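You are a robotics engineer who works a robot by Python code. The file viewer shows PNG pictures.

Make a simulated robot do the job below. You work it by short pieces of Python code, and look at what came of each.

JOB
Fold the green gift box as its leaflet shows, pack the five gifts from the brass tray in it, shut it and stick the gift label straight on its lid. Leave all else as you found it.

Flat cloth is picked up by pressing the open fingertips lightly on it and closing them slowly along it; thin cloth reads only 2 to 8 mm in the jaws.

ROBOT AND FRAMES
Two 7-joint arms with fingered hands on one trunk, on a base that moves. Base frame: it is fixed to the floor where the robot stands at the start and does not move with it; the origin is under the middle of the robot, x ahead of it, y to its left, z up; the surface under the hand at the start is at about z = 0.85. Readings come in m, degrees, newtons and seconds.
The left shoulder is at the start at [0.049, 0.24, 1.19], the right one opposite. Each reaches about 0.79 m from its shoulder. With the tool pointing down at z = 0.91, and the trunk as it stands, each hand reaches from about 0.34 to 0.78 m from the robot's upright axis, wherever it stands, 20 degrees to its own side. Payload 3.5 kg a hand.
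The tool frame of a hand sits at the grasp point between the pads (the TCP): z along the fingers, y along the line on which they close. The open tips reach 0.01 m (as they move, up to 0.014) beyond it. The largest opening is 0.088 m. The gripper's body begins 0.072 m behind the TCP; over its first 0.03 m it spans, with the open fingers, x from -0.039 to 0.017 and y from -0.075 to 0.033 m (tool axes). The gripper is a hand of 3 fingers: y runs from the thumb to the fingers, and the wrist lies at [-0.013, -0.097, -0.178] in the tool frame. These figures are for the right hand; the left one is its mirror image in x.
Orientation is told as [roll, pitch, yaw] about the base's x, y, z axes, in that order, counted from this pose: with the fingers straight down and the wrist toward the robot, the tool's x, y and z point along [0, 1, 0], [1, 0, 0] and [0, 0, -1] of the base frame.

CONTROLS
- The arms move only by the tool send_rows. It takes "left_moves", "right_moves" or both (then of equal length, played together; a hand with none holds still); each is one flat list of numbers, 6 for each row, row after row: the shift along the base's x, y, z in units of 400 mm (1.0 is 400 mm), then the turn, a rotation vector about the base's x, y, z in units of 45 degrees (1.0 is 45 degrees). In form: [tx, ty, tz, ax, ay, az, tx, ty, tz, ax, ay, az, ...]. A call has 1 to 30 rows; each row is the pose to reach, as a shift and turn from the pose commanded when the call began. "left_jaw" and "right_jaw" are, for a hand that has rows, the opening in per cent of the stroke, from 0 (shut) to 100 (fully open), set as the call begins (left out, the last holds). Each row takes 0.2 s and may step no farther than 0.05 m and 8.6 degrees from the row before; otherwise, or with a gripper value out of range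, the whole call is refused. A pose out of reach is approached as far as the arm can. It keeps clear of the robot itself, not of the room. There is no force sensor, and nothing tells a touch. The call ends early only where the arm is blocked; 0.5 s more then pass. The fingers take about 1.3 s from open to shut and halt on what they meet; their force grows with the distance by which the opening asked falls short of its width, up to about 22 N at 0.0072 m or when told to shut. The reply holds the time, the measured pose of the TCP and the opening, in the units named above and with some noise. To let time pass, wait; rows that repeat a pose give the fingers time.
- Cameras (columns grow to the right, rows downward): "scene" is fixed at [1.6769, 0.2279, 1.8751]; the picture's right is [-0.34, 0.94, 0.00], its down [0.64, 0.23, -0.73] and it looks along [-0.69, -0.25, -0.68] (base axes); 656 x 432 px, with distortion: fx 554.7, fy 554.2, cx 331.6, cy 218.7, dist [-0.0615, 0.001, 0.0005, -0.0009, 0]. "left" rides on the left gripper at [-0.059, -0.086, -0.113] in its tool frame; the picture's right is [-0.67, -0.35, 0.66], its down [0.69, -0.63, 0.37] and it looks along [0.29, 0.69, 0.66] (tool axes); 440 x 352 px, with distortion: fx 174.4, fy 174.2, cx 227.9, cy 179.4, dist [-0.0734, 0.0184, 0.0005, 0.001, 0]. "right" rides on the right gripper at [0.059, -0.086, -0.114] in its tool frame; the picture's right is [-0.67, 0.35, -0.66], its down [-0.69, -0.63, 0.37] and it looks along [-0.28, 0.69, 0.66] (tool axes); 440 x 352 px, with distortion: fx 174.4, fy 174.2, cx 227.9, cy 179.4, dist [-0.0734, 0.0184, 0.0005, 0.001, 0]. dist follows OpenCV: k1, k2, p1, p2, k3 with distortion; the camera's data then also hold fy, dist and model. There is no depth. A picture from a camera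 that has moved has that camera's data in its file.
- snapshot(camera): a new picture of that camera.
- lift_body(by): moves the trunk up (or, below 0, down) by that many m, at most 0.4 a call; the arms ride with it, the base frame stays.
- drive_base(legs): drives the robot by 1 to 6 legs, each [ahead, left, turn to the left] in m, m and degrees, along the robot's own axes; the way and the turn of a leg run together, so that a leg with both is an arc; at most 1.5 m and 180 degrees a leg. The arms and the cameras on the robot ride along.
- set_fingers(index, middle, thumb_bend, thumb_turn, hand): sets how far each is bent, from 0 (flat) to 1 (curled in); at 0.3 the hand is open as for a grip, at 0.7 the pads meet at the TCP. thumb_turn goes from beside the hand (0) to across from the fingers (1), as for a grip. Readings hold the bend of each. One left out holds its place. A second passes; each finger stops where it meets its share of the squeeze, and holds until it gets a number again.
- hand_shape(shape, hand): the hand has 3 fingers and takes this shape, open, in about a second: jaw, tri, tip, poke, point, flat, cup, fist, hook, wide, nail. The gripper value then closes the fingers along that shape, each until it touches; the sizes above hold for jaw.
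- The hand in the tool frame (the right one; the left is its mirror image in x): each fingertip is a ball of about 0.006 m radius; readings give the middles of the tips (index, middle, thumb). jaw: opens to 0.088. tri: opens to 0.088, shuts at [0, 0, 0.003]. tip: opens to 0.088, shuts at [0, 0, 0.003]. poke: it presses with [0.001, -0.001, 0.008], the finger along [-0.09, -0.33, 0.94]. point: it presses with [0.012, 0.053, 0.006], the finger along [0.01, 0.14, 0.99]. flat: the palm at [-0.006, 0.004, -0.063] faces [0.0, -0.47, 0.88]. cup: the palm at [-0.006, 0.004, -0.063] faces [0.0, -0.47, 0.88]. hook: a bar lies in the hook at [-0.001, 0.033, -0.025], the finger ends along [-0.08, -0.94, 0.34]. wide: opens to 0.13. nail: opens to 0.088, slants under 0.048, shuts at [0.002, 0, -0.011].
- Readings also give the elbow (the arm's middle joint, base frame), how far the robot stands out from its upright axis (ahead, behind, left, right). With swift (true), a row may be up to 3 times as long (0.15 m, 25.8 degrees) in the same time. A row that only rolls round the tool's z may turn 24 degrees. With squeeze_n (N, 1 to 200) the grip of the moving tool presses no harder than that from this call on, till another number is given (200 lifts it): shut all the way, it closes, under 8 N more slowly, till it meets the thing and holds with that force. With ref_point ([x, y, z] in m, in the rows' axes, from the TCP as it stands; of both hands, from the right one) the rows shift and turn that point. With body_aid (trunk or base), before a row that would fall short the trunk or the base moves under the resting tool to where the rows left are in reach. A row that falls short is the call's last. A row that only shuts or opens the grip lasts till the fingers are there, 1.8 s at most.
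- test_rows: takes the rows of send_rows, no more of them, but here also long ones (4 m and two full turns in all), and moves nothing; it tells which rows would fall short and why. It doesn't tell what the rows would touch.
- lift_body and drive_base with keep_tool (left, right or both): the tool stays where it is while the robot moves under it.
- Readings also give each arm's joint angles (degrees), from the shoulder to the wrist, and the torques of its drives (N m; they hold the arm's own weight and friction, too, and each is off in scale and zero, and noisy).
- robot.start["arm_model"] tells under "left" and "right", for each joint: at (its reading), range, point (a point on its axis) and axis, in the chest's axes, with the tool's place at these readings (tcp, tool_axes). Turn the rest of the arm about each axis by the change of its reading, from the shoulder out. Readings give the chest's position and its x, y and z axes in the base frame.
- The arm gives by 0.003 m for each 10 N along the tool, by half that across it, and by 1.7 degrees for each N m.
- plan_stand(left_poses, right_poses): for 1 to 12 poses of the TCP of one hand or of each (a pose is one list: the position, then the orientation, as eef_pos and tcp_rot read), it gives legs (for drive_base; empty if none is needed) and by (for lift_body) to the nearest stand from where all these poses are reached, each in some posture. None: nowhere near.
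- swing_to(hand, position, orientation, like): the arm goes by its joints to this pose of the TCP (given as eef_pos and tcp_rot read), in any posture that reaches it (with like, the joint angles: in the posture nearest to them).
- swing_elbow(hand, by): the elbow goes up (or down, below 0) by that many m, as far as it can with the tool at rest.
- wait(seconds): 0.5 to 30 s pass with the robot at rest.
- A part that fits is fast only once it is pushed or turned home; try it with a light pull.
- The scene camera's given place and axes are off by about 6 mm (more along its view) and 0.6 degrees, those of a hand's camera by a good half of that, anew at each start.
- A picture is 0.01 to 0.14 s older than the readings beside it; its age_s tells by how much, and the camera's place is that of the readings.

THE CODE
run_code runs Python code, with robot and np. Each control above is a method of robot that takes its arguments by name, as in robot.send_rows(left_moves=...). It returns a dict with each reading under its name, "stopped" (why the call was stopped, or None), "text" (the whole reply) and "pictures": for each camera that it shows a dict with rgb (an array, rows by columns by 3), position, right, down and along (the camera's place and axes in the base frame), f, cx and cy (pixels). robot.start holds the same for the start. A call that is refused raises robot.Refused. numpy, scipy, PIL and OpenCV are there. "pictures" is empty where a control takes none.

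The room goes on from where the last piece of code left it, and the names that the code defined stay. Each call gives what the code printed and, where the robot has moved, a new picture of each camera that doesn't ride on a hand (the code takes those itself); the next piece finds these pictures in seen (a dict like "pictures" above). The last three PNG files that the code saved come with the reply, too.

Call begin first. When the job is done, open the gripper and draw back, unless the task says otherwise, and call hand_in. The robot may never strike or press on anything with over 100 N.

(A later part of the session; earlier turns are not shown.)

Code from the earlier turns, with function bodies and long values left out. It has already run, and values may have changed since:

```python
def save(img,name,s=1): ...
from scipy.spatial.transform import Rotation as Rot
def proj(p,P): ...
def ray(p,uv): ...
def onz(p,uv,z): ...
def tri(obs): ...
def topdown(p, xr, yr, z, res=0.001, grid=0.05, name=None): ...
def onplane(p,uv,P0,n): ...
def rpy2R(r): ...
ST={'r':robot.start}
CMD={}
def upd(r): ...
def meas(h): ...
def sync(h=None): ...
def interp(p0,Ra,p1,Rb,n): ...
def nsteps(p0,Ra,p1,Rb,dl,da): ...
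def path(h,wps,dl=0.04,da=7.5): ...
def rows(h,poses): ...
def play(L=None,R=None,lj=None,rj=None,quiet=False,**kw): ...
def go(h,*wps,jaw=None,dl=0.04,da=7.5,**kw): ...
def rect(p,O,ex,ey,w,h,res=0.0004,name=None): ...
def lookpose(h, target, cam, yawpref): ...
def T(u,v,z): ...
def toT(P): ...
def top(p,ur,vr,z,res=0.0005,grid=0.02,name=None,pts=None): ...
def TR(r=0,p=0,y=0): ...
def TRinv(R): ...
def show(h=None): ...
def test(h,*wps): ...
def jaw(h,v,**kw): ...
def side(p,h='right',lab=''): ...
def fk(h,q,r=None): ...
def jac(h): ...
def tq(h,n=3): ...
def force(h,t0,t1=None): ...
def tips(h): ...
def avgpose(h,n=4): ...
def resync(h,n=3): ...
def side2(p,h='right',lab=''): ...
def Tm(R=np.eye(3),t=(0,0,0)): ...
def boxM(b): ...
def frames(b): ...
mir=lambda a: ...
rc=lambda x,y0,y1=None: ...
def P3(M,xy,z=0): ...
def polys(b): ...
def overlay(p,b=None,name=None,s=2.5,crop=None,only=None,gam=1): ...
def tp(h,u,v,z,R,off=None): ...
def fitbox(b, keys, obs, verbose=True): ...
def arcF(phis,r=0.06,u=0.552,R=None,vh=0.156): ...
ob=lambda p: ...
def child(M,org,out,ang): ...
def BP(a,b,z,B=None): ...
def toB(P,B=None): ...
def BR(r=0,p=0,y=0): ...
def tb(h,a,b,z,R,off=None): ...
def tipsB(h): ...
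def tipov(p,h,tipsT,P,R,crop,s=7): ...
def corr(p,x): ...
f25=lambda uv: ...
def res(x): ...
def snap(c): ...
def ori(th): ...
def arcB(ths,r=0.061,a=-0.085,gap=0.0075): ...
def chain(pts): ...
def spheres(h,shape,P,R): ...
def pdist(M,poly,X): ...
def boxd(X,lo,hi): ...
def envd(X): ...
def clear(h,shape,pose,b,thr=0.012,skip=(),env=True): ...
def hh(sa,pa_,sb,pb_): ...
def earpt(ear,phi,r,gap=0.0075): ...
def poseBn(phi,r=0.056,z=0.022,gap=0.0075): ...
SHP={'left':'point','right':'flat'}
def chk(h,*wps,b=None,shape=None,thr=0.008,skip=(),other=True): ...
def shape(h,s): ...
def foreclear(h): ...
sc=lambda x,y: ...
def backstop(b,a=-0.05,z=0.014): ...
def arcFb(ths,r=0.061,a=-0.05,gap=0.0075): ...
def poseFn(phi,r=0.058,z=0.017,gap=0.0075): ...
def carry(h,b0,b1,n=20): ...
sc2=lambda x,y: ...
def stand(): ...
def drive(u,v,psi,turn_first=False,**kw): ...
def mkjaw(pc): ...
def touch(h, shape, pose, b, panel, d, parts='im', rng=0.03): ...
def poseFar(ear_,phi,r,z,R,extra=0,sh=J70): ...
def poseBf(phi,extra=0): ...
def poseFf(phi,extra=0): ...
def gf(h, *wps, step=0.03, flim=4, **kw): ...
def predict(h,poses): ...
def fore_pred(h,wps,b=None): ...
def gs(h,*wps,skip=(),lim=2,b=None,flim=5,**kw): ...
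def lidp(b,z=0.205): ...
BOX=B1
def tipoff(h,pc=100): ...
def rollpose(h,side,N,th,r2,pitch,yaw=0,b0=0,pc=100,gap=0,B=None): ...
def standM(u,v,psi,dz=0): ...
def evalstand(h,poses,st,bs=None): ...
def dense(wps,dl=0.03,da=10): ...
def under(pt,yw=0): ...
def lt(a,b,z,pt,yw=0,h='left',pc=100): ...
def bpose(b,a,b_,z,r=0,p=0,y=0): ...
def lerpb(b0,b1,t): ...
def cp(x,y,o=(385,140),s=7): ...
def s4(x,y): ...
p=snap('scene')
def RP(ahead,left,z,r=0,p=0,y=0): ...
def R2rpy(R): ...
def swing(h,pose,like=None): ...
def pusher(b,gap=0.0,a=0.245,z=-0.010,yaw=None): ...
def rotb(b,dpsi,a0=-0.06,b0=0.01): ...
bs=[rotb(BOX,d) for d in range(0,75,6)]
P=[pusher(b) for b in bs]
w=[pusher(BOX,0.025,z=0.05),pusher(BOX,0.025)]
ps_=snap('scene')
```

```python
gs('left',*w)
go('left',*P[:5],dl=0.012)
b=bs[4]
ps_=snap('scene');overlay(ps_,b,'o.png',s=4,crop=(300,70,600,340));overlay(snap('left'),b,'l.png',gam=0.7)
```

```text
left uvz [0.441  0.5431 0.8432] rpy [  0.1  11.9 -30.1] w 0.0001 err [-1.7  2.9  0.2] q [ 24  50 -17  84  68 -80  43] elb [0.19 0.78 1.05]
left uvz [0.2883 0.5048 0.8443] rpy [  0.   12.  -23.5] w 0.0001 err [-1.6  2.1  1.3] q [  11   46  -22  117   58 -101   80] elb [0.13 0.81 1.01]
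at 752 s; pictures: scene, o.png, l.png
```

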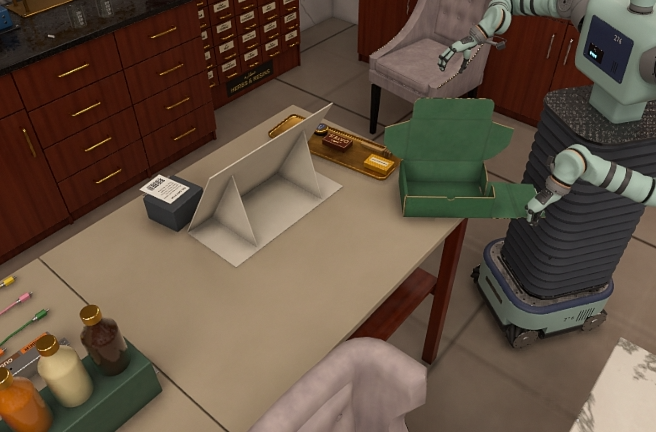

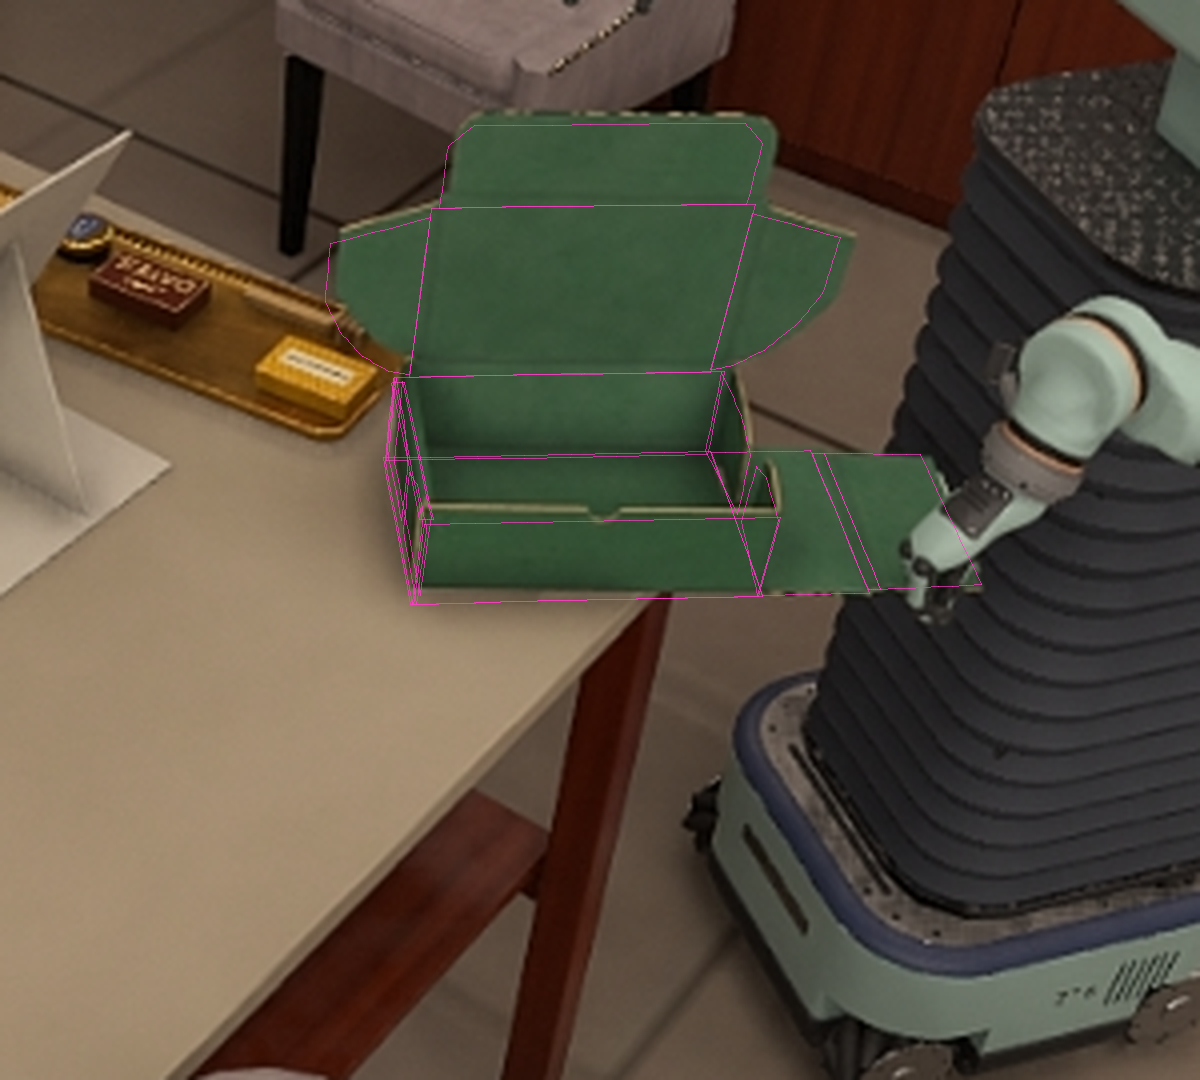

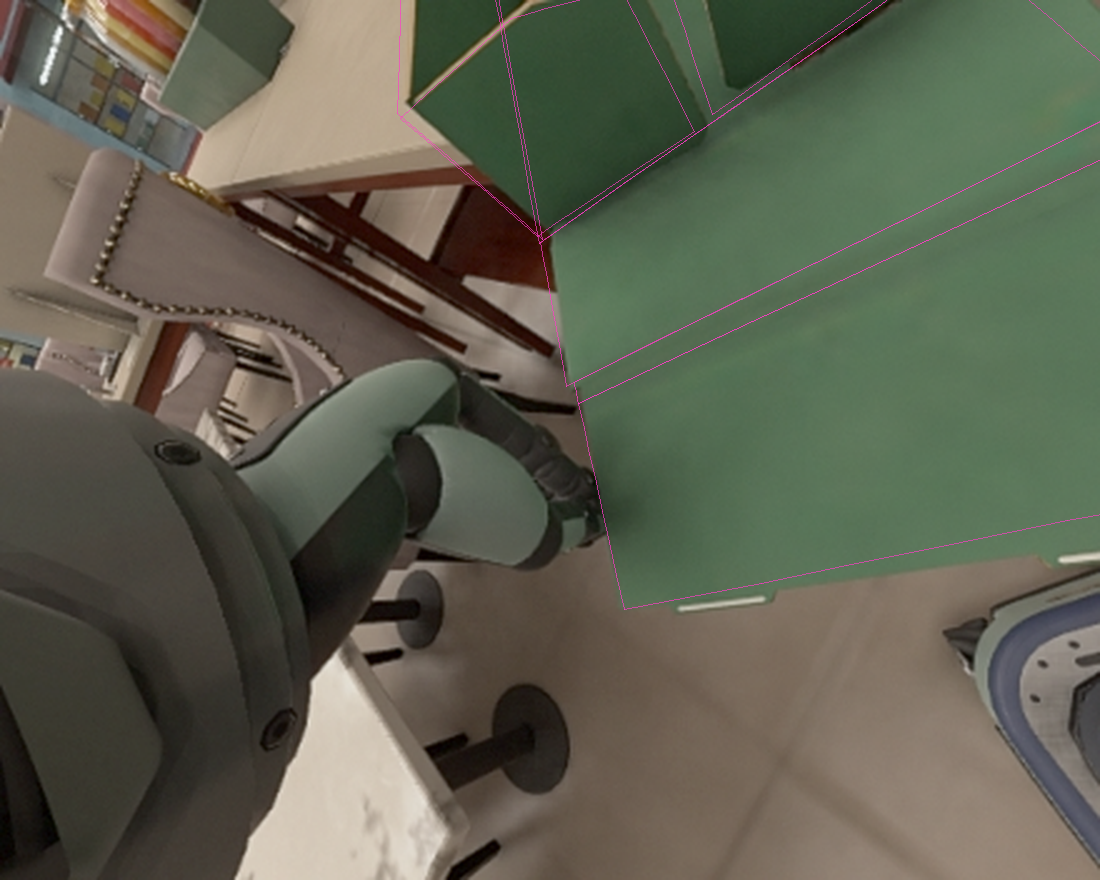

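```python
def s5(x,y): return (300+x/4,70+y/4)
obs=[(ps_,'F',(0.074,-0.119),s5(424,508),1),(ps_,'F',(0.074,0.119),s5(779,511),1),(ps_,'base',(-0.1215,-0.0785),s5(416,586),1),(ps_,'Dn',(0.065,-0.122),s5(342,230),1),(ps_,'Df',(0.065,0.122),s5(856,235),1)]
BOX.update(fitbox(b,['u','v','yaw'],obs))
w=[pusher(BOX,0.025),pusher(BOX,0.03,z=0.10),(T(0.26,0.70,1.0),TR(0,0,-10))]
gs('left',*w,skip=('X','X1','X2'))
drive(-0.2,0.76,-35.5);drive(-0.2,0.76,-78);drive(0.0,0.76,-78)
ps_=snap('scene');overlay(ps_,BOX,'o.png',s=4,crop=(300,70,600,340));overlay(snap('left'),BOX,'l.png',gam=0.7)
```

```text
{'u': np.float64(0.3795), 'v': np.float64(0.2634), 'yaw': np.float64(128.9544)} res [ 0.4 -0.1  1.   0.2 -1.   0.3  0.2 -0.6 -0.6  0.1]
left uvz [0.265  0.6875 0.9983] rpy [ -0.1   1.2 -11.5] w 0.0001 err [  5.  -12.5  -1.7] q [-66  86  46 144  62 -67  94] elb [0.06 0.97 1.27]
drive None [ -0.198   0.758 -35.6  ]
left uvz [0.2692 0.9476 0.9974] rpy [  0.    1.3 -11.4] w 0.0001 err [0. 0. 0.] q [-66  86  46 144  62 -67  94] elb [0.06 1.22 1.27]
right uvz [-0.0153  0.2895  1.0193] rpy [  0.2 -14.8 -35.1] w 0.0593 err [0. 0. 0.] q [ 16  70 -18 140  54 -86  86] elb [-0.41  0.28  1.13]
drive None [ -0.2     0.759 -78.5  ]
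left uvz [0.2709 0.5853 0.9979] rpy [  0.1   1.3 -54.2] w 0.0001 err [0. 0. 0.] q [-66  86  46 144  62 -67  94] elb [0.3  0.93 1.27]
right uvz [-0.3832  0.2923  1.0213] rpy [  0.2 -14.9 -77.8] w 0.0593 err [0. 0. 0.] q [ 16  70 -18 140  54 -86  86] elb [-0.68  0.55  1.12]
drive None [  0.006   0.766 -77.7  ]
left uvz [0.4727 0.5909 0.998 ] rpy [  0.    1.3 -53.5] w 0.0001 err [0. 0. 0.] q [-66  86  46 144  62 -67  94] elb [0.51 0.93 1.27]
right uvz [-0.1785  0.2944  1.0204] rpy [  0.3 -14.9 -77.2] w 0.0593 err [0. 0. 0.] q [ 16  70 -18 140  54 -86  86] elb [-0.48  0.55  1.12]
at 763 s; pictures: scene, o.png, l.png
```

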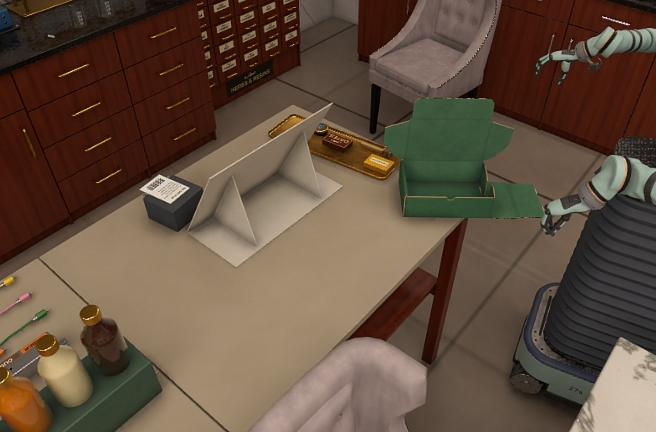

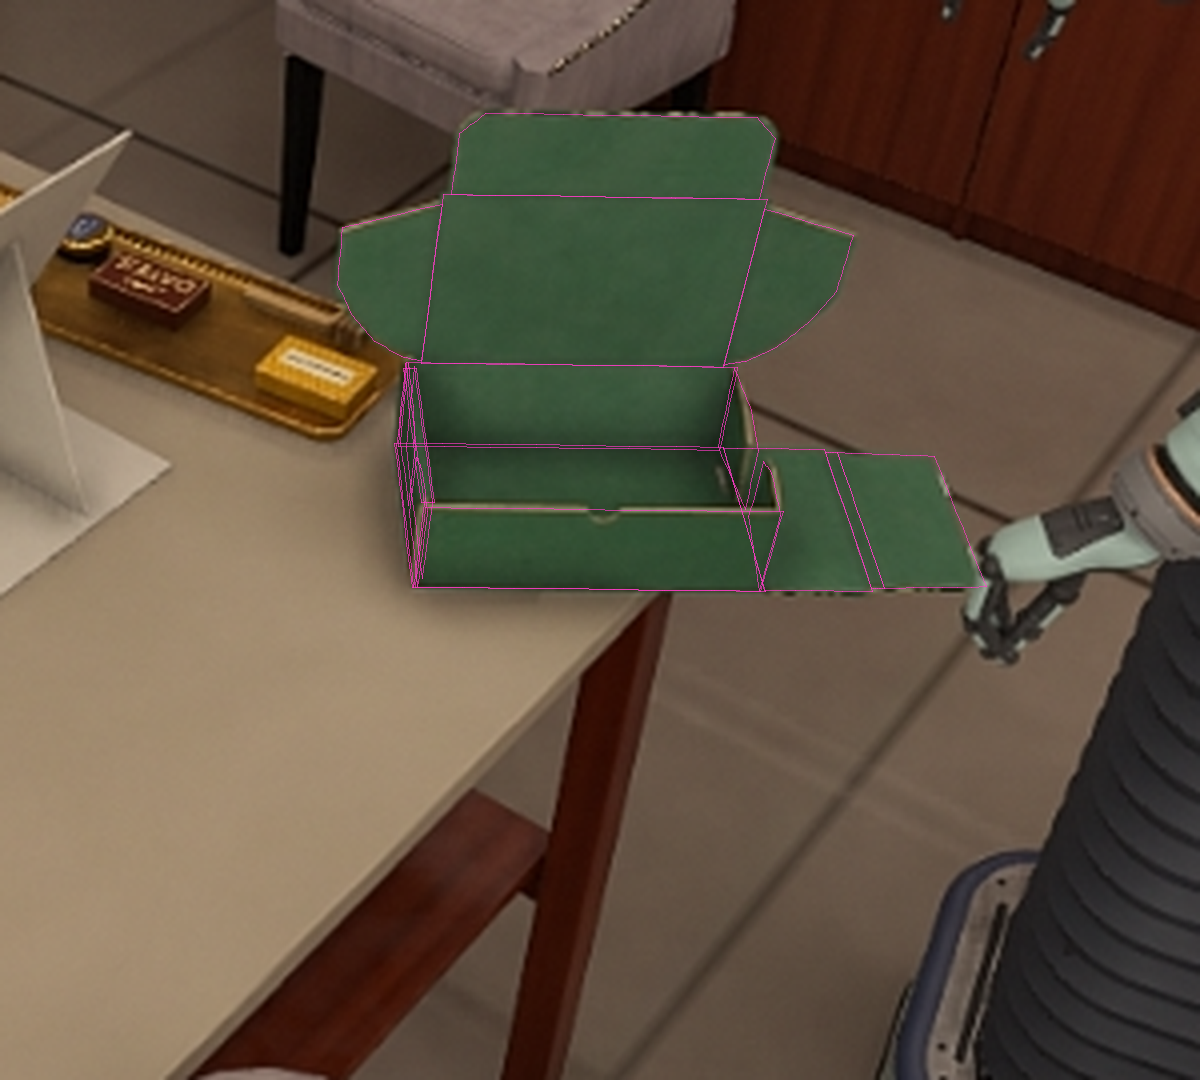

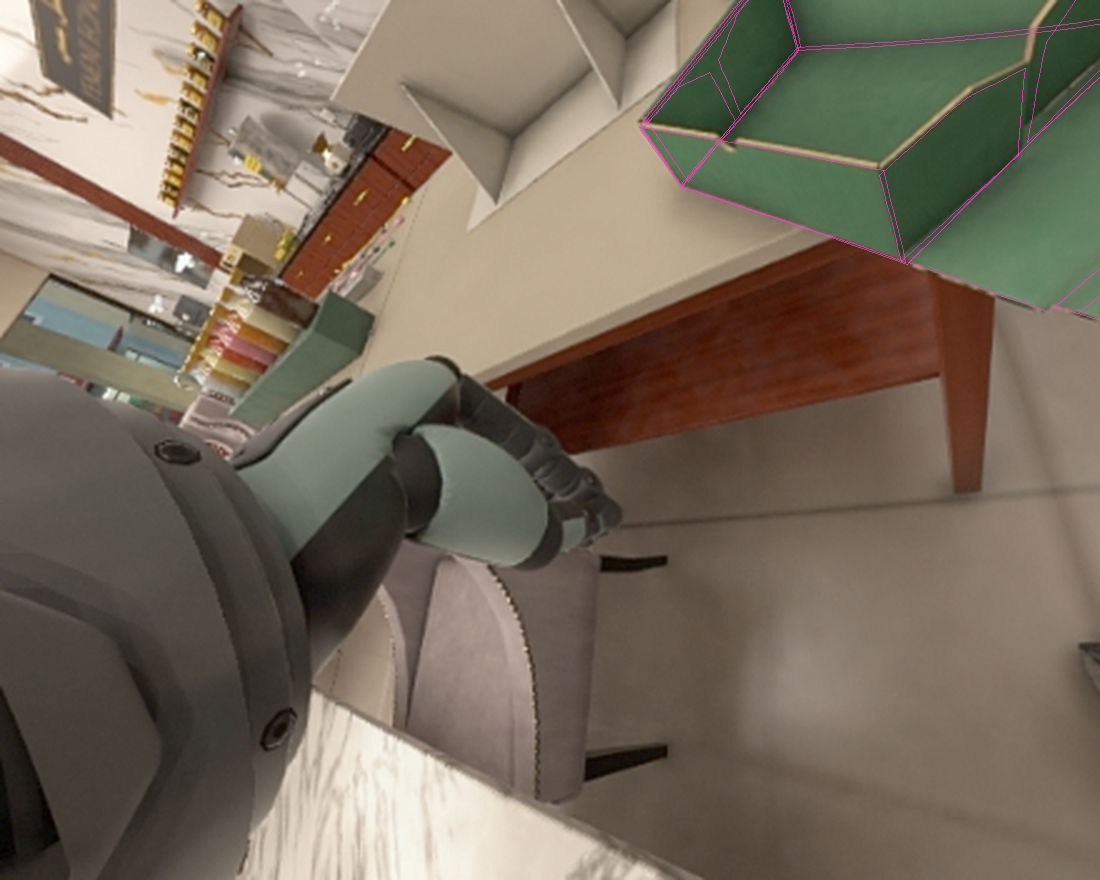

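```python
swing('left',(T(0.52,0.50,1.02),TR(0,0,-100)),[30,55,-15,105,80,-90,25])
jaw('left',55);SHP['left']=mkjaw(55)
gF=lambda b,z,a=0.0:bpose(b,a,-0.0795,z,0,0,90)
w=[gF(BOX,0.12,0.025),gF(BOX,0.048,0.025)]
print(chk('left',*w),fore_pred('left',w))
b1=dict(BOX,u=0.42,v=0.25,yaw=152);bs=[lerpb(BOX,b1,t) for t in np.linspace(0,1,10)]
P=[gF(b,0.048,0.025) for b in bs]
print(evalstand('left',P,stand()+(0,),bs));test('left',*w,P[-1])
```

```text
None
left uvz [0.5206 0.4973 1.0204] rpy [  -0.1   -0.1 -100.1] w 0.0001 err [0. 0. 0.] q [ -6  61  28 115 106 -95  16] elb [0.51 0.85 1.09]
{} ({}, array([0.46, 0.67, 1.04]), array([ 30.,  41.,  -6.,  78., 104., -99., -26.]))
(array([ 90.,  63., 142.,  56.,  61.,  64., 146.]), {}, array([0.45, 0.66, 1.04]), array([0.45, 0.69, 1.02]))
every row is in reach
at 766 s; pictures: scene
```

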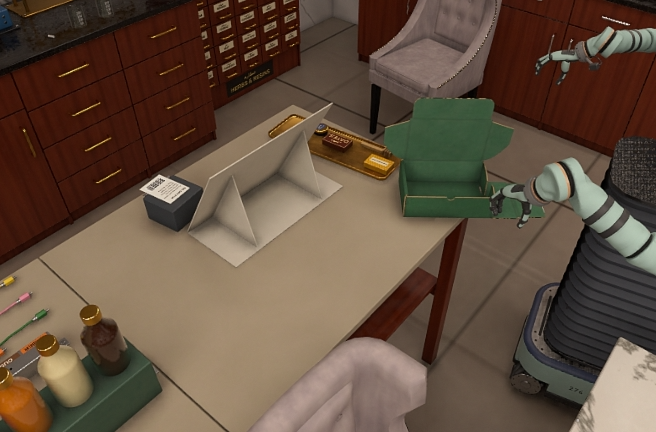

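```python
w=[gF(BOX,0.12,-0.035),gF(BOX,0.048,-0.035)]
r=test('left',*w,gF(b1,0.048,-0.035))
if 'every row' in r['text']:
    gs('left',*w)
    jaw('left',0,squeeze_n=20);upd(robot.wait(seconds=1.0));SHP['left']='shut';print(ST['r']['left_width'])
    go('left',*carry('left',BOX,b1,14));BOX.update(b1)
ps_=snap('scene');pl_=snap('left');overlay(ps_,BOX,'o.png',s=4,crop=(300,70,600,340));overlay(pl_,BOX,'l.png',gam=0.7)
```

```text
every row is in reach
left uvz [0.4637 0.287  0.9003] rpy [  -0.1    0.  -141. ] w 0.0479 err [ 0.4  0.9 -0.7] q [ 43  40  -7  55 103 -99 -38] elb [0.44 0.61 1.07]
0.0001
left uvz [0.487  0.3071 0.9001] rpy [   0.     0.  -117.9] w 0.0001 err [-1.3  3.3 -0.9] q [ 32  42  -3  71  91 -87 -17] elb [0.46 0.66 1.05]
at 775 s; pictures: scene, o.png, l.png
```

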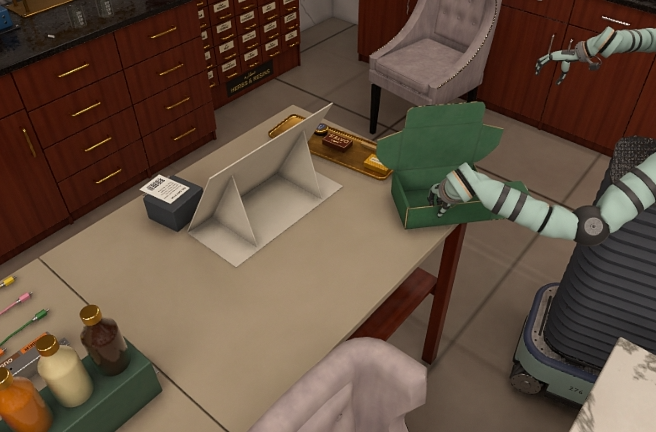

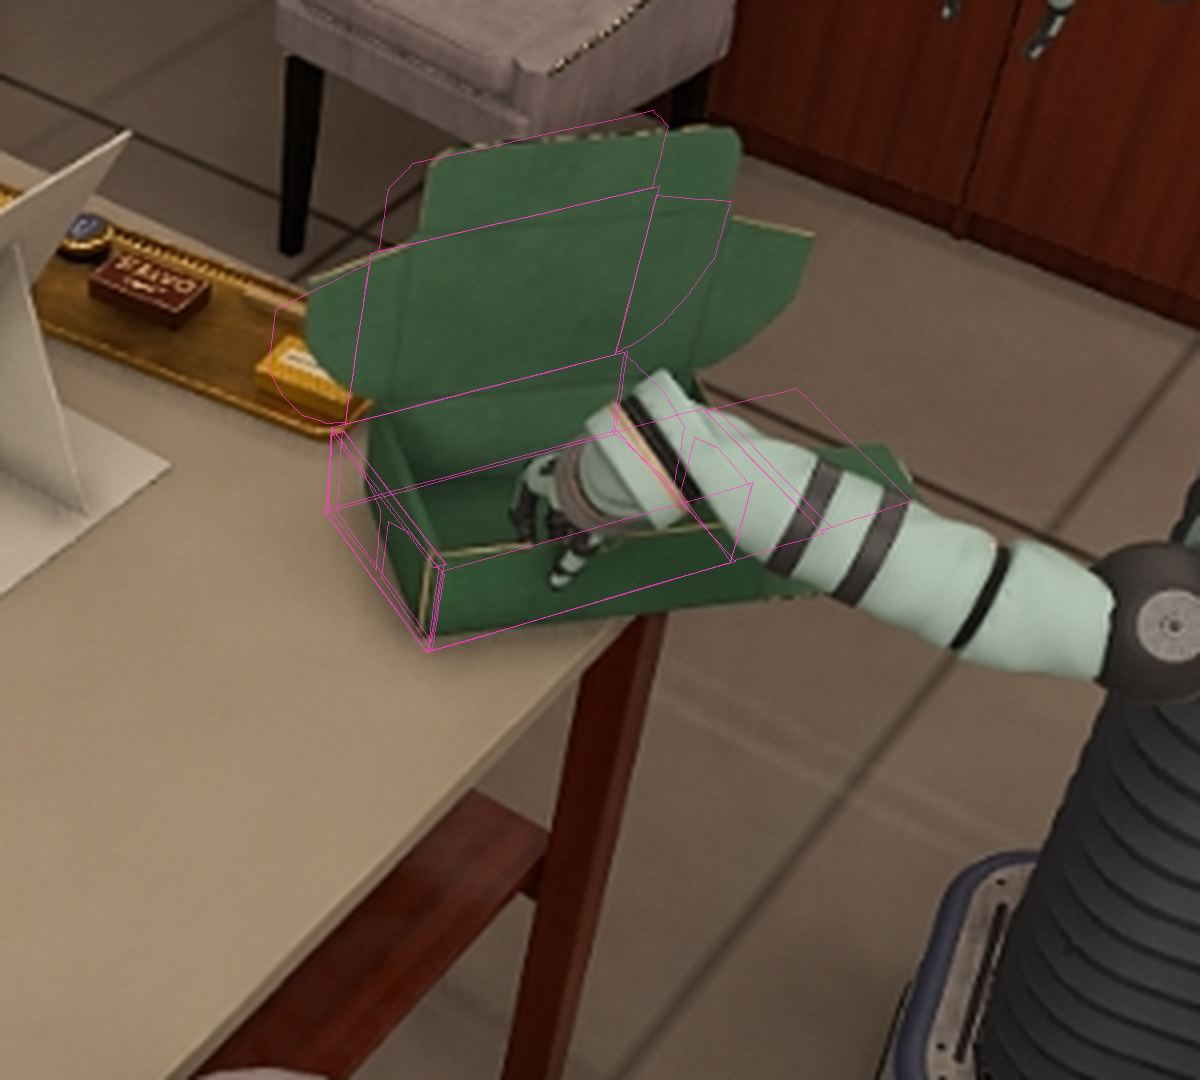

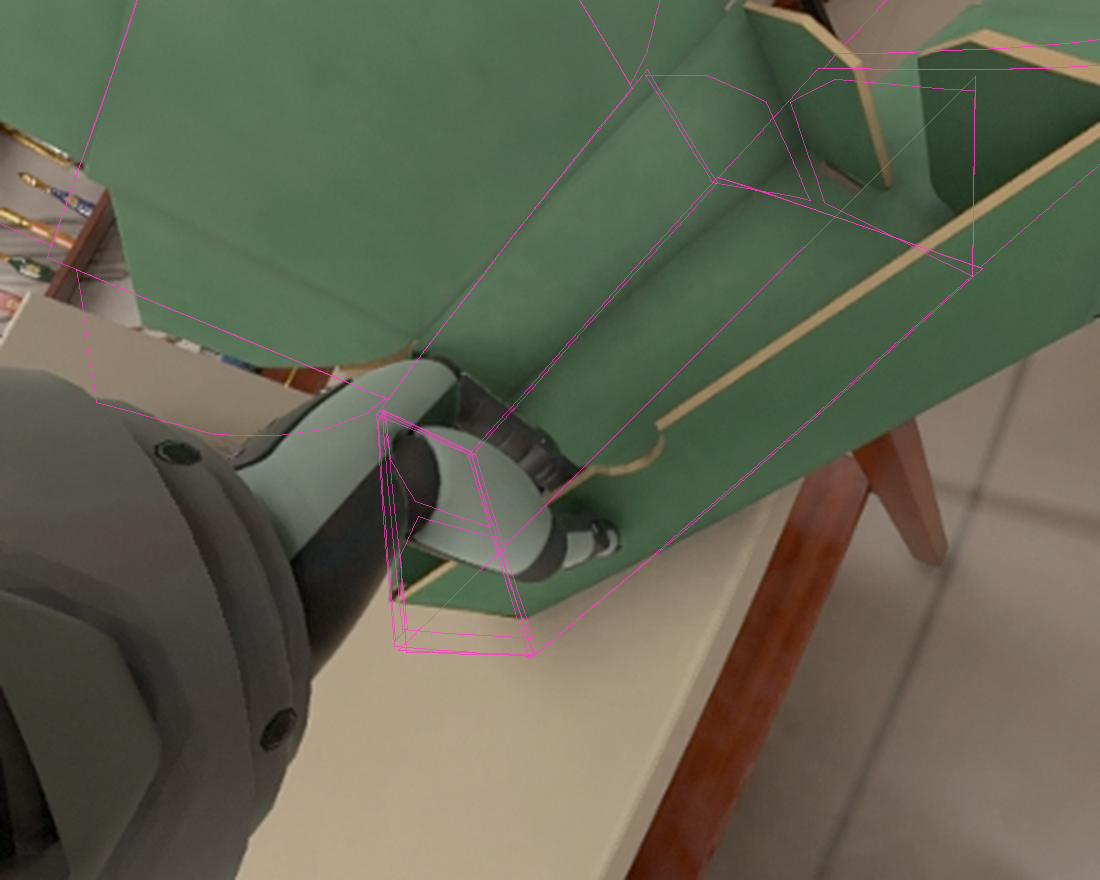

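```python
jaw('left',55,squeeze_n=200);upd(robot.wait(seconds=0.7));SHP['left']=mkjaw(55)
ps_=snap('scene')
obs=[(ps_,'F',(0.074,-0.119),s5(440,556),1),(ps_,'base',(-0.1215,-0.0785),s5(426,635),1),(ps_,'Dn',(0.065,-0.122),s5(311,281),1),(ps_,'Df',(0.065,0.122),s5(815,235),1),(pl_,'B',(0.074,-0.119),(745,5),2.5),(pl_,'F',(0.074,-0.119),(394,600),2.5)]
BOX.update(fitbox(dict(BOX,yaw=138),['u','v','yaw'],obs))
pl,Rl=CMD['left']
gs('left',(pl+[0,0,0.075],Rl),skip=('F',))
jaw('left',100);SHP['left']='jaw'
q=toT(BP(0.59,-0.19,0));print(q)
drive(q[0],q[1],BOX['yaw']+135-360,keep_tool='left')
upd(robot.lift_body(by=-0.06,keep_tool='left'));sync();show();print(ST['r']['chest position'])
ps_=snap('scene');pl_=snap('left');overlay(ps_,BOX,'o.png',s=4,crop=(300,70,600,340));overlay(pl_,BOX,'l.png',gam=0.7)
```

```text
{'u': np.float64(0.4088), 'v': np.float64(0.2669), 'yaw': np.float64(139.4046)} res [-1.8 -0.8 -1.9 -0.4 -0.4 -1.3 -2.1 -1.2  0.4 -1.5  2.1  1.7]
left uvz [0.4877 0.3071 0.9762] rpy [   0.1    0.1 -117.8] w 0.0479 err [-0.5  3.3  0.2] q [ 36  49  -4  78  98 -95  -6] elb [0.48 0.66 1.08]
[0.0844064  0.79509887 0.853     ]
drive None [  0.08    0.797 -85.5  ]
left uvz [0.4896 0.3081 0.9766] rpy [   0.2   -0.1 -118.1] w 0.0814 err [0. 0. 0.] q [ 27  51  -2  92  94 -92   7] elb [0.55 0.66 1.07]
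right uvz [-0.162   0.3519  1.0186] rpy [  0.2 -14.9 -85.1] w 0.0593 err [0. 0. 0.] q [ 16  70 -18 140  54 -86  86] elb [-0.42  0.65  1.12]
left uvz [0.4884 0.3079 0.9765] rpy [   0.2   -0.2 -118.1] w 0.0814 err [0. 0. 0.] q [ 31  59   0  98 102 -97  16] elb [0.58 0.65 1.04]
right uvz [-0.1626  0.3528  0.9604] rpy [  0.2 -14.8 -85.1] w 0.0593 err [0. 0. 0.] q [ 14  71 -13 143  55 -87  86] elb [-0.43  0.64  1.06]
[0.3432, 0.7112, 1.1656]
at 787 s; pictures: scene, o.png, l.png
```

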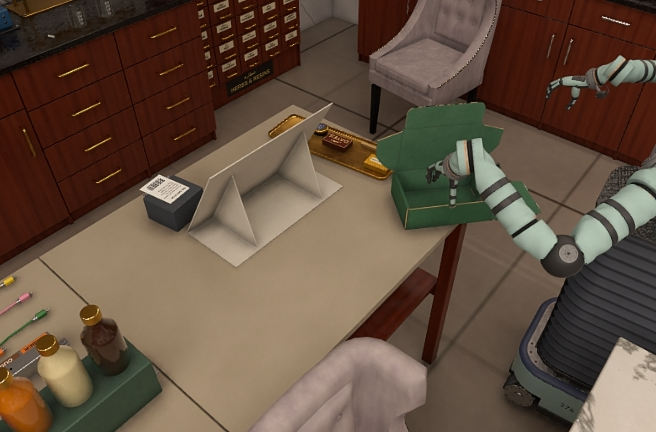

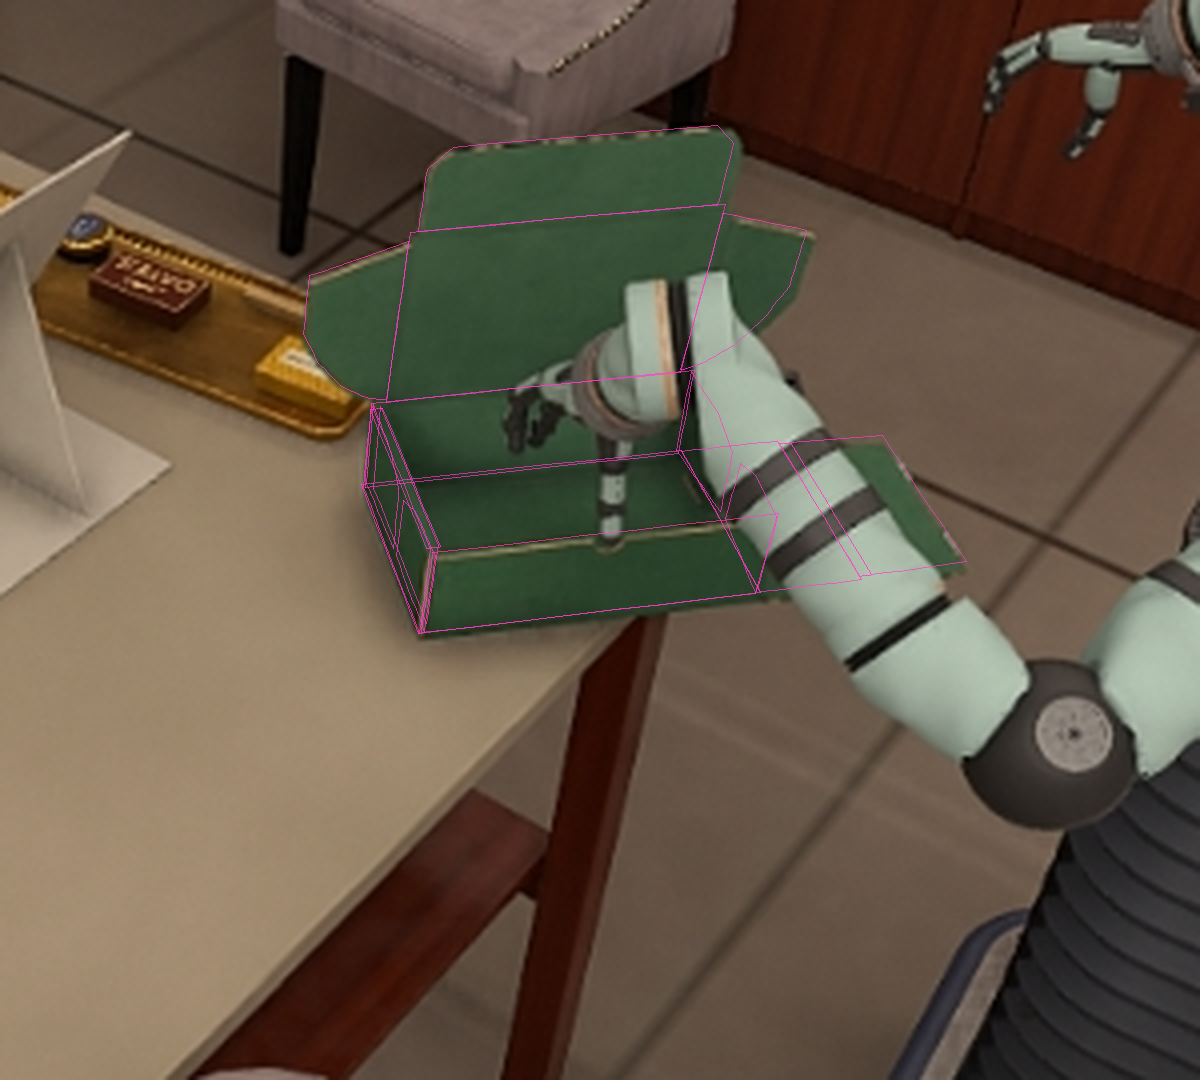

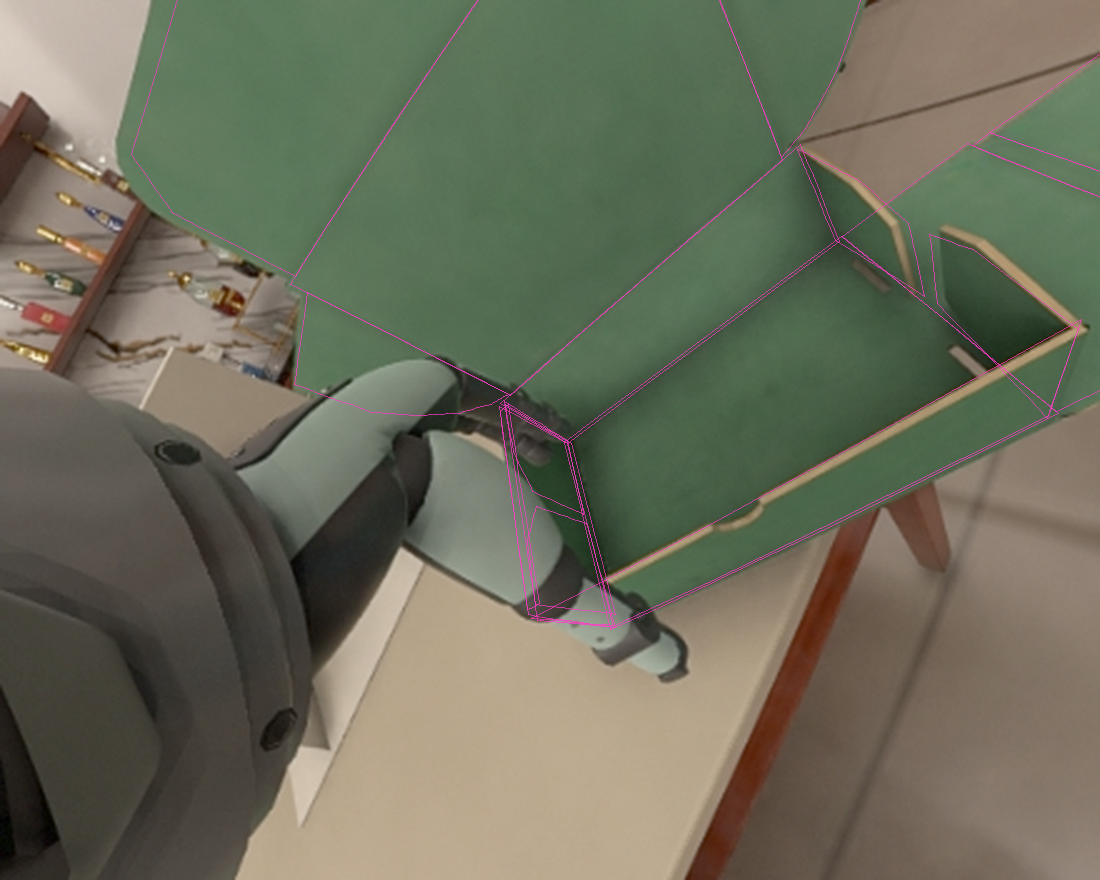

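```python
gs('left',(BP(-0.06,0,0.115),BR(0,0,115)))
jaw('right',100);SHP['right']='jaw'
def rt(a,b,z,pt,yw=0): return lt(a,b,z,pt,180+yw,'right')
wa=[(BP(0.38,0.12,0.10),BR(0,-50,170)),(BP(0.33,0.02,0.06),BR(0,-70,180))]
wb=[rt(0.308,0.025,0.05,-70),rt(0.303,0.025,-0.03,-70),rt(0.26,0.025,-0.03,-70),rt(0.255,0.003,-0.024,-70)]
sq=[(10,16,0.052,-70),(25,30,0.052,-70),(45,36,0.052,-66),(60,36,0.052,-61),(75,36,0.052,-56),(90,36,0.052,-50),(90,60,0.052,-40),(90,75,0.052,-34),(90,90,0.052,-28),(90,115,0.052,-15),(90,135,0.052,-5)]
SW=[rollpose('right','X',*s) for s in sq]
print(chk('right',*wa,*wb))
for k in (wa[:1],wa,wa+wb[:2],wa+wb+[s[0] for s in SW[:6]],wa+wb+[s[0] for s in SW]): print(fore_pred('right',k))
test('right',*wa,*wb,*[s[0] for s in SW[1::2]])
```

```text
left uvz [0.4543 0.2263 0.9668] rpy [   0.     0.  -105.6] w 0.0814 err [-0.  -1.6 -1.2] q [ 45  51 -11  88  86 -93  28] elb [0.54 0.58 1.04]
{('m', 'X2'): 5}
({}, array([-0.35,  0.69,  0.93]), array([  6.,  45., -42., 144., -15., -41.,  65.]))
({}, array([-0.19,  0.82,  0.88]), array([-15.,   8., -36., 120., -63.,  19.,  51.]))
({}, array([-0.13,  0.81,  0.87]), array([-14.,  -4., -24.,  87., -57.,  51.,  19.]))
({}, array([-0.12,  0.55,  0.92]), array([ 41.,   5., -55.,  98., -14., -42.,  63.]))
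({'Df': 34}, array([-0.05,  0.49,  1.  ]), array([ 63.,  -3., -51.,  79.,  48., -84.,  55.]))
right hand would fall short: row 1, 2, 3, 4, 5, 6 (row 1: joint 4 at its end (1 is at the shoulder); short by 0.061 m and 13.0 degrees; another posture of the arm reaches the last pose; with body_aid the robot looks for a place from which the rows are in reach)
at 798 s; pictures: scene
```

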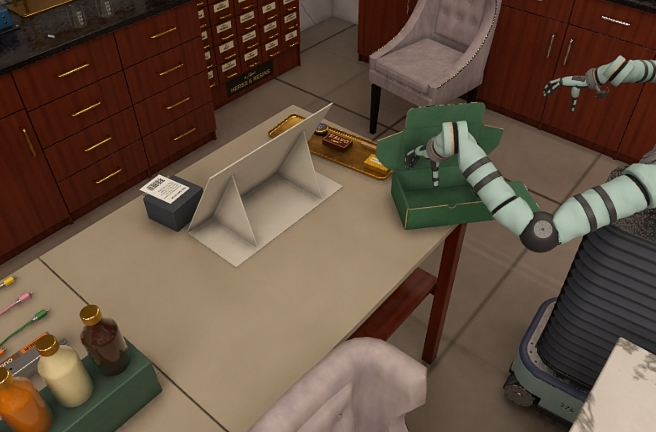

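```python
swing('right',(T(-0.10,0.30,0.96),TR(0,-62,-58)),[70,40,-112,115,-35,-90,140])
wa=[(BP(0.36,0.10,0.08),BR(0,-68,175)),(BP(0.33,0.02,0.06),BR(0,-70,180))]
print(chk('right',*wa,*wb))
for k in (wa[:1],wa,wa+wb[:2],wa+wb+[s[0] for s in SW[:6]],wa+wb+[s[0] for s in SW]): print(fore_pred('right',k))
test('right',*wa,*wb,*[s[0] for s in SW[1::2]])
```

```text
None
right uvz [-0.1     0.3013  0.9595] rpy [  0.1 -62.1 -57.9] w 0.0824 err [0. 0. 0.] q [ 47  82 -83 124 -60 -64 161] elb [-0.42  0.58  1.13]
{('m', 'X2'): 5}
({}, array([-0.35,  0.54,  1.01]), array([ 43.,  55., -91., 129., -62., -72., 138.]))
({}, array([-0.29,  0.53,  0.96]), array([ 43.,  39., -94., 122., -65., -73., 133.]))
({}, array([-0.24,  0.56,  0.92]), array([ 36.,  28., -97.,  89., -79., -79., 158.]))
({}, array([-0.13,  0.45,  1.01]), array([ 65.,  16., -79.,  99., -14., -58., 106.]))
({'Df': 34}, array([-0.06,  0.42,  1.13]), array([ 91.,   9., -84.,  80.,  63., -61.,  77.]))
every row is in reach
at 804 s; pictures: scene
```

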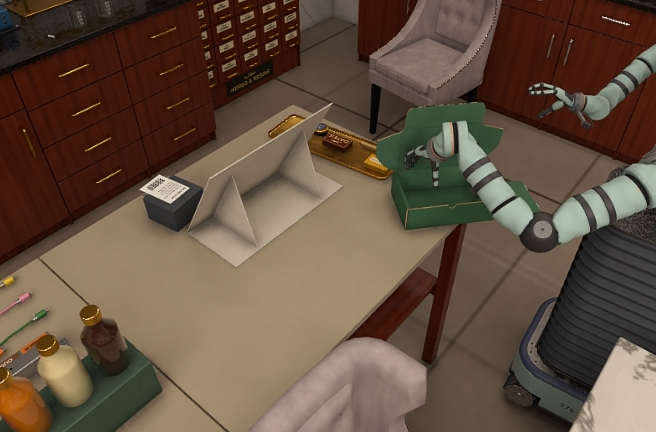

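```python
gs('right',*wa)
ps_=snap('scene');pl_=snap('left');pr_=snap('right');overlay(ps_,BOX,'o.png',s=4,crop=(300,70,600,340));overlay(pl_,BOX,'l.png',gam=0.7);overlay(pr_,BOX,'r.png',gam=0.7)
```

```text
right uvz [0.144  0.4647 0.9131] rpy [ -0.4 -69.8 -40.3] w 0.0824 err [-1.2 -1.8  0.1] q [ 42  40 -94 122 -65 -72 133] elb [-0.29  0.53  0.96]
at 810 s; pictures: scene, o.png, l.png, r.png
```

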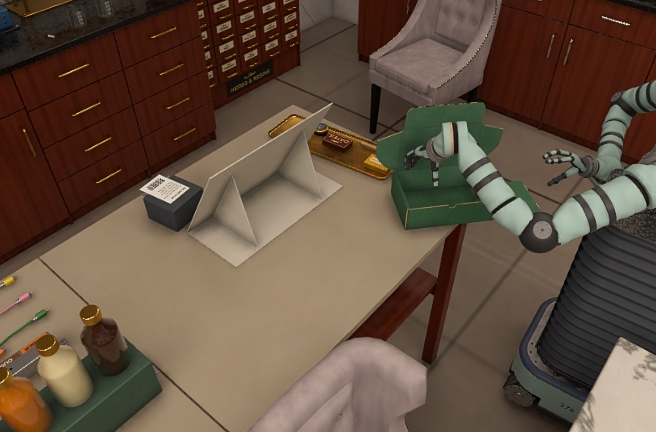

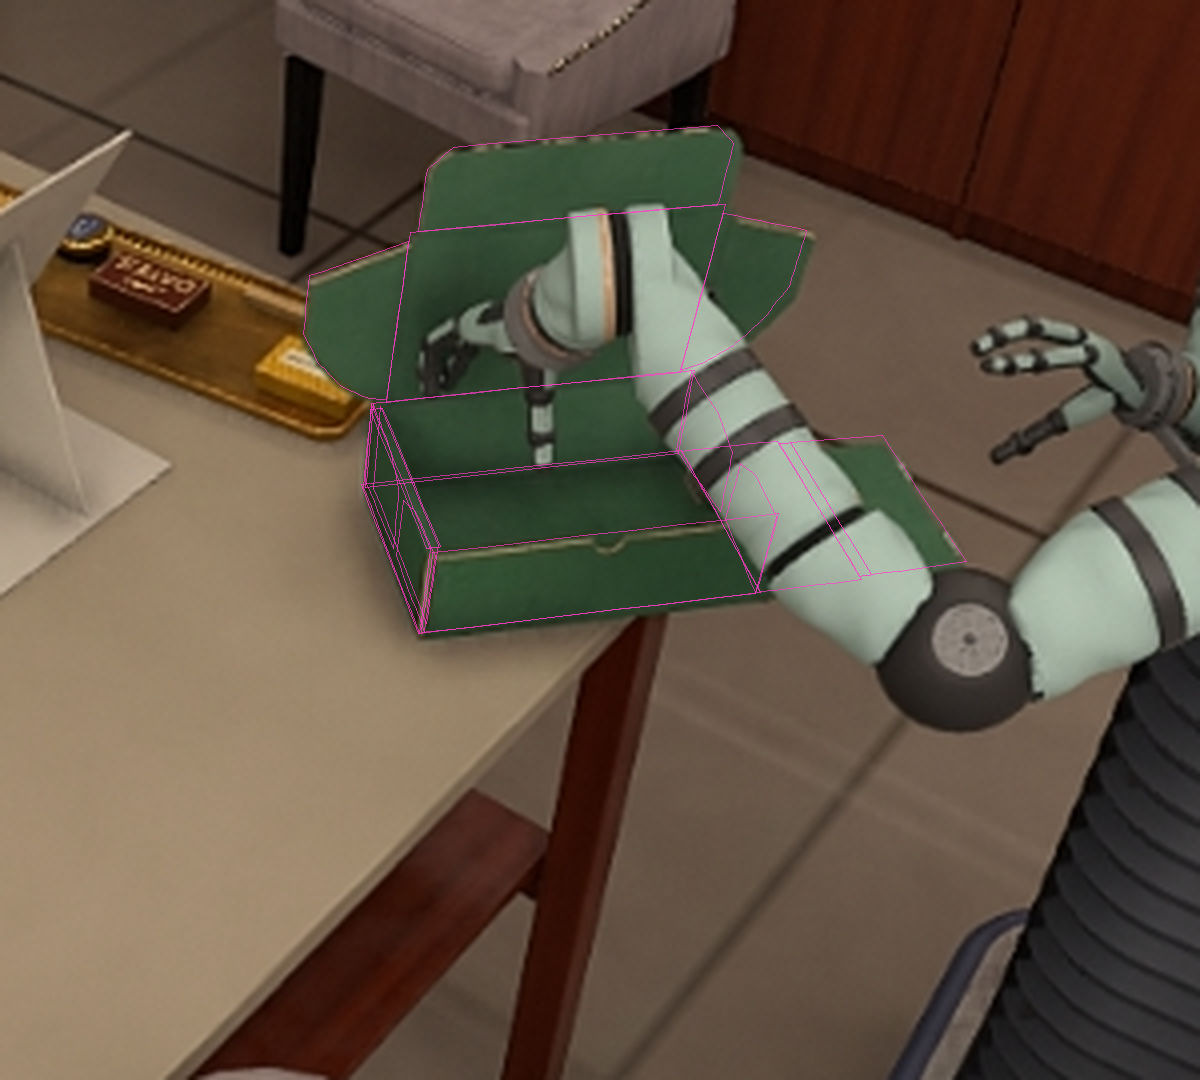

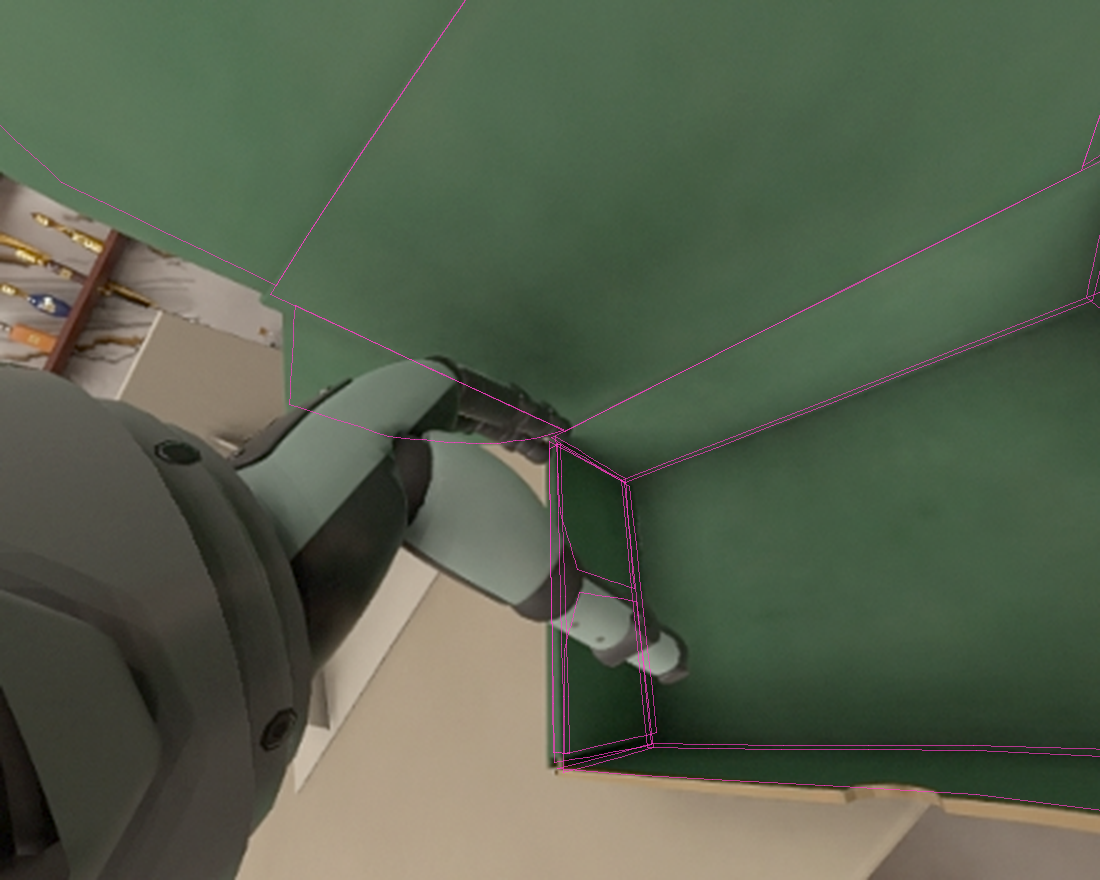

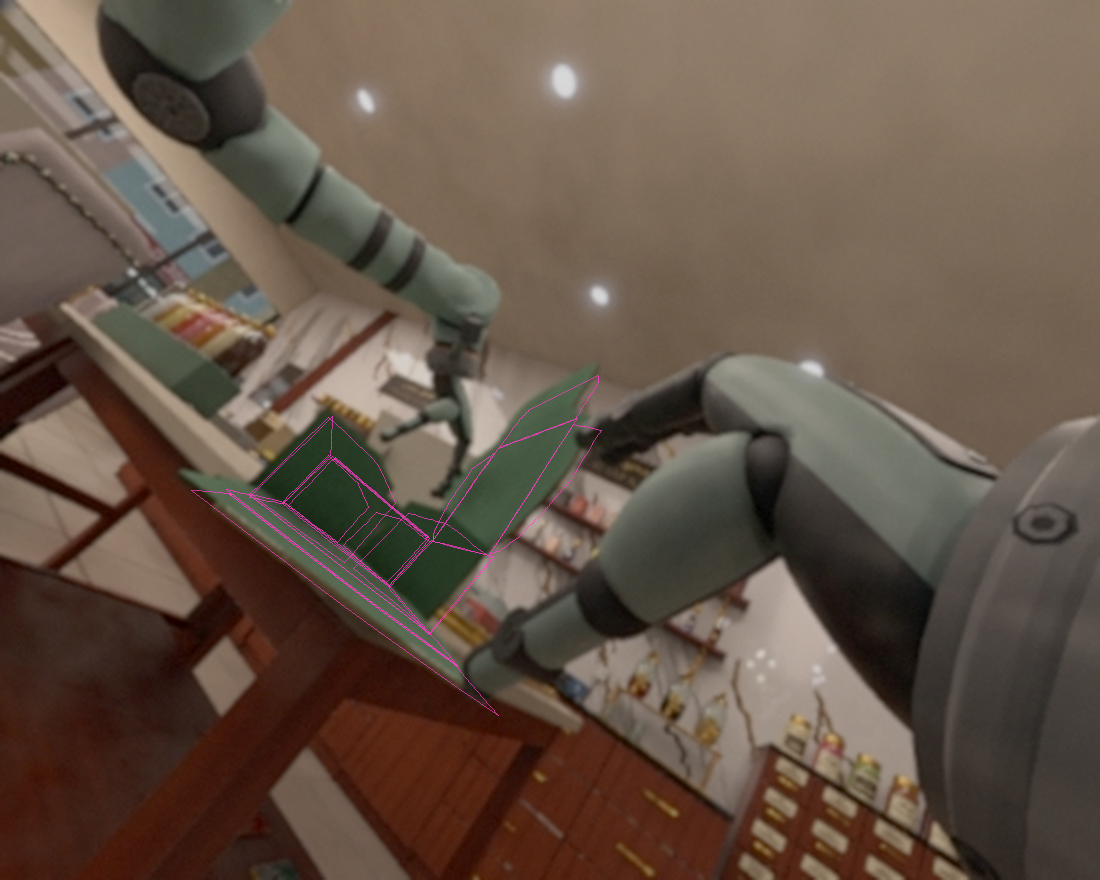

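```python
obs=[(pr_,'F',(0.074,0.119),(326,412),2.5),(pr_,'X2',(0.072,-0.0715),(182,471),2.5),(pl_,'F',(0.074,-0.119),(556,770),2.5),(pl_,'B',(0.074,0.119),(552,440),2.5),
 (ps_,'F',(0.074,-0.119),s5(438,556),1),(ps_,'Dn',(0.065,-0.122),s5(311,281),1),(ps_,'Df',(0.065,0.122),s5(815,235),1)]
BOX.update(fitbox(BOX,['u','v','yaw'],obs))
overlay(pr_,BOX,'r.png',s=6,crop=(60,130,260,300),gam=0.7)
gs('left',(BP(-0.06,0,0.02),BR(0,0,115)),skip=('base','table'))
t0l=resync('left')
for z in (0.008,0.005,0.003,0.001):
    go('left',(BP(-0.06,0,z),BR(0,0,115)),quiet=True);print(z,force('left',t0l).round(1),toB(meas('left')[0]).round(4))
overlay(snap('left'),BOX,'l.png',gam=0.7)
```

```text
{'u': np.float64(0.4107), 'v': np.float64(0.269), 'yaw': np.float64(138.6715)} res [ 0.7  0.2 -2.4  2.7 -0.1  0.9  0.4 -0.4 -1.6 -0.4 -0.1 -1.2 -1.1 -0.2]
left uvz [0.4558 0.2287 0.8725] rpy [  -0.1    0.  -106.1] w 0.0814 err [ 0.1 -0.7 -0.5] q [ 38  44 -11  83  76 -81  17] elb [0.52 0.6  0.99]
resync left [ 0.  -0.6 -0.4]
0.008 [-0.1 -1.1 -4.9] [-0.0612 -0.0006  0.009 ]
0.005 [ -1.5  -1.8 -11.5] [-0.0612 -0.0006  0.009 ]
0.003 [ -1.5  -2.4 -13.8] [-0.0608 -0.0006  0.0083]
0.001 [ -1.7  -3.1 -19.1] [-0.0607 -0.0005  0.0082]
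at 821 s; pictures: scene, r.png, l.png
```

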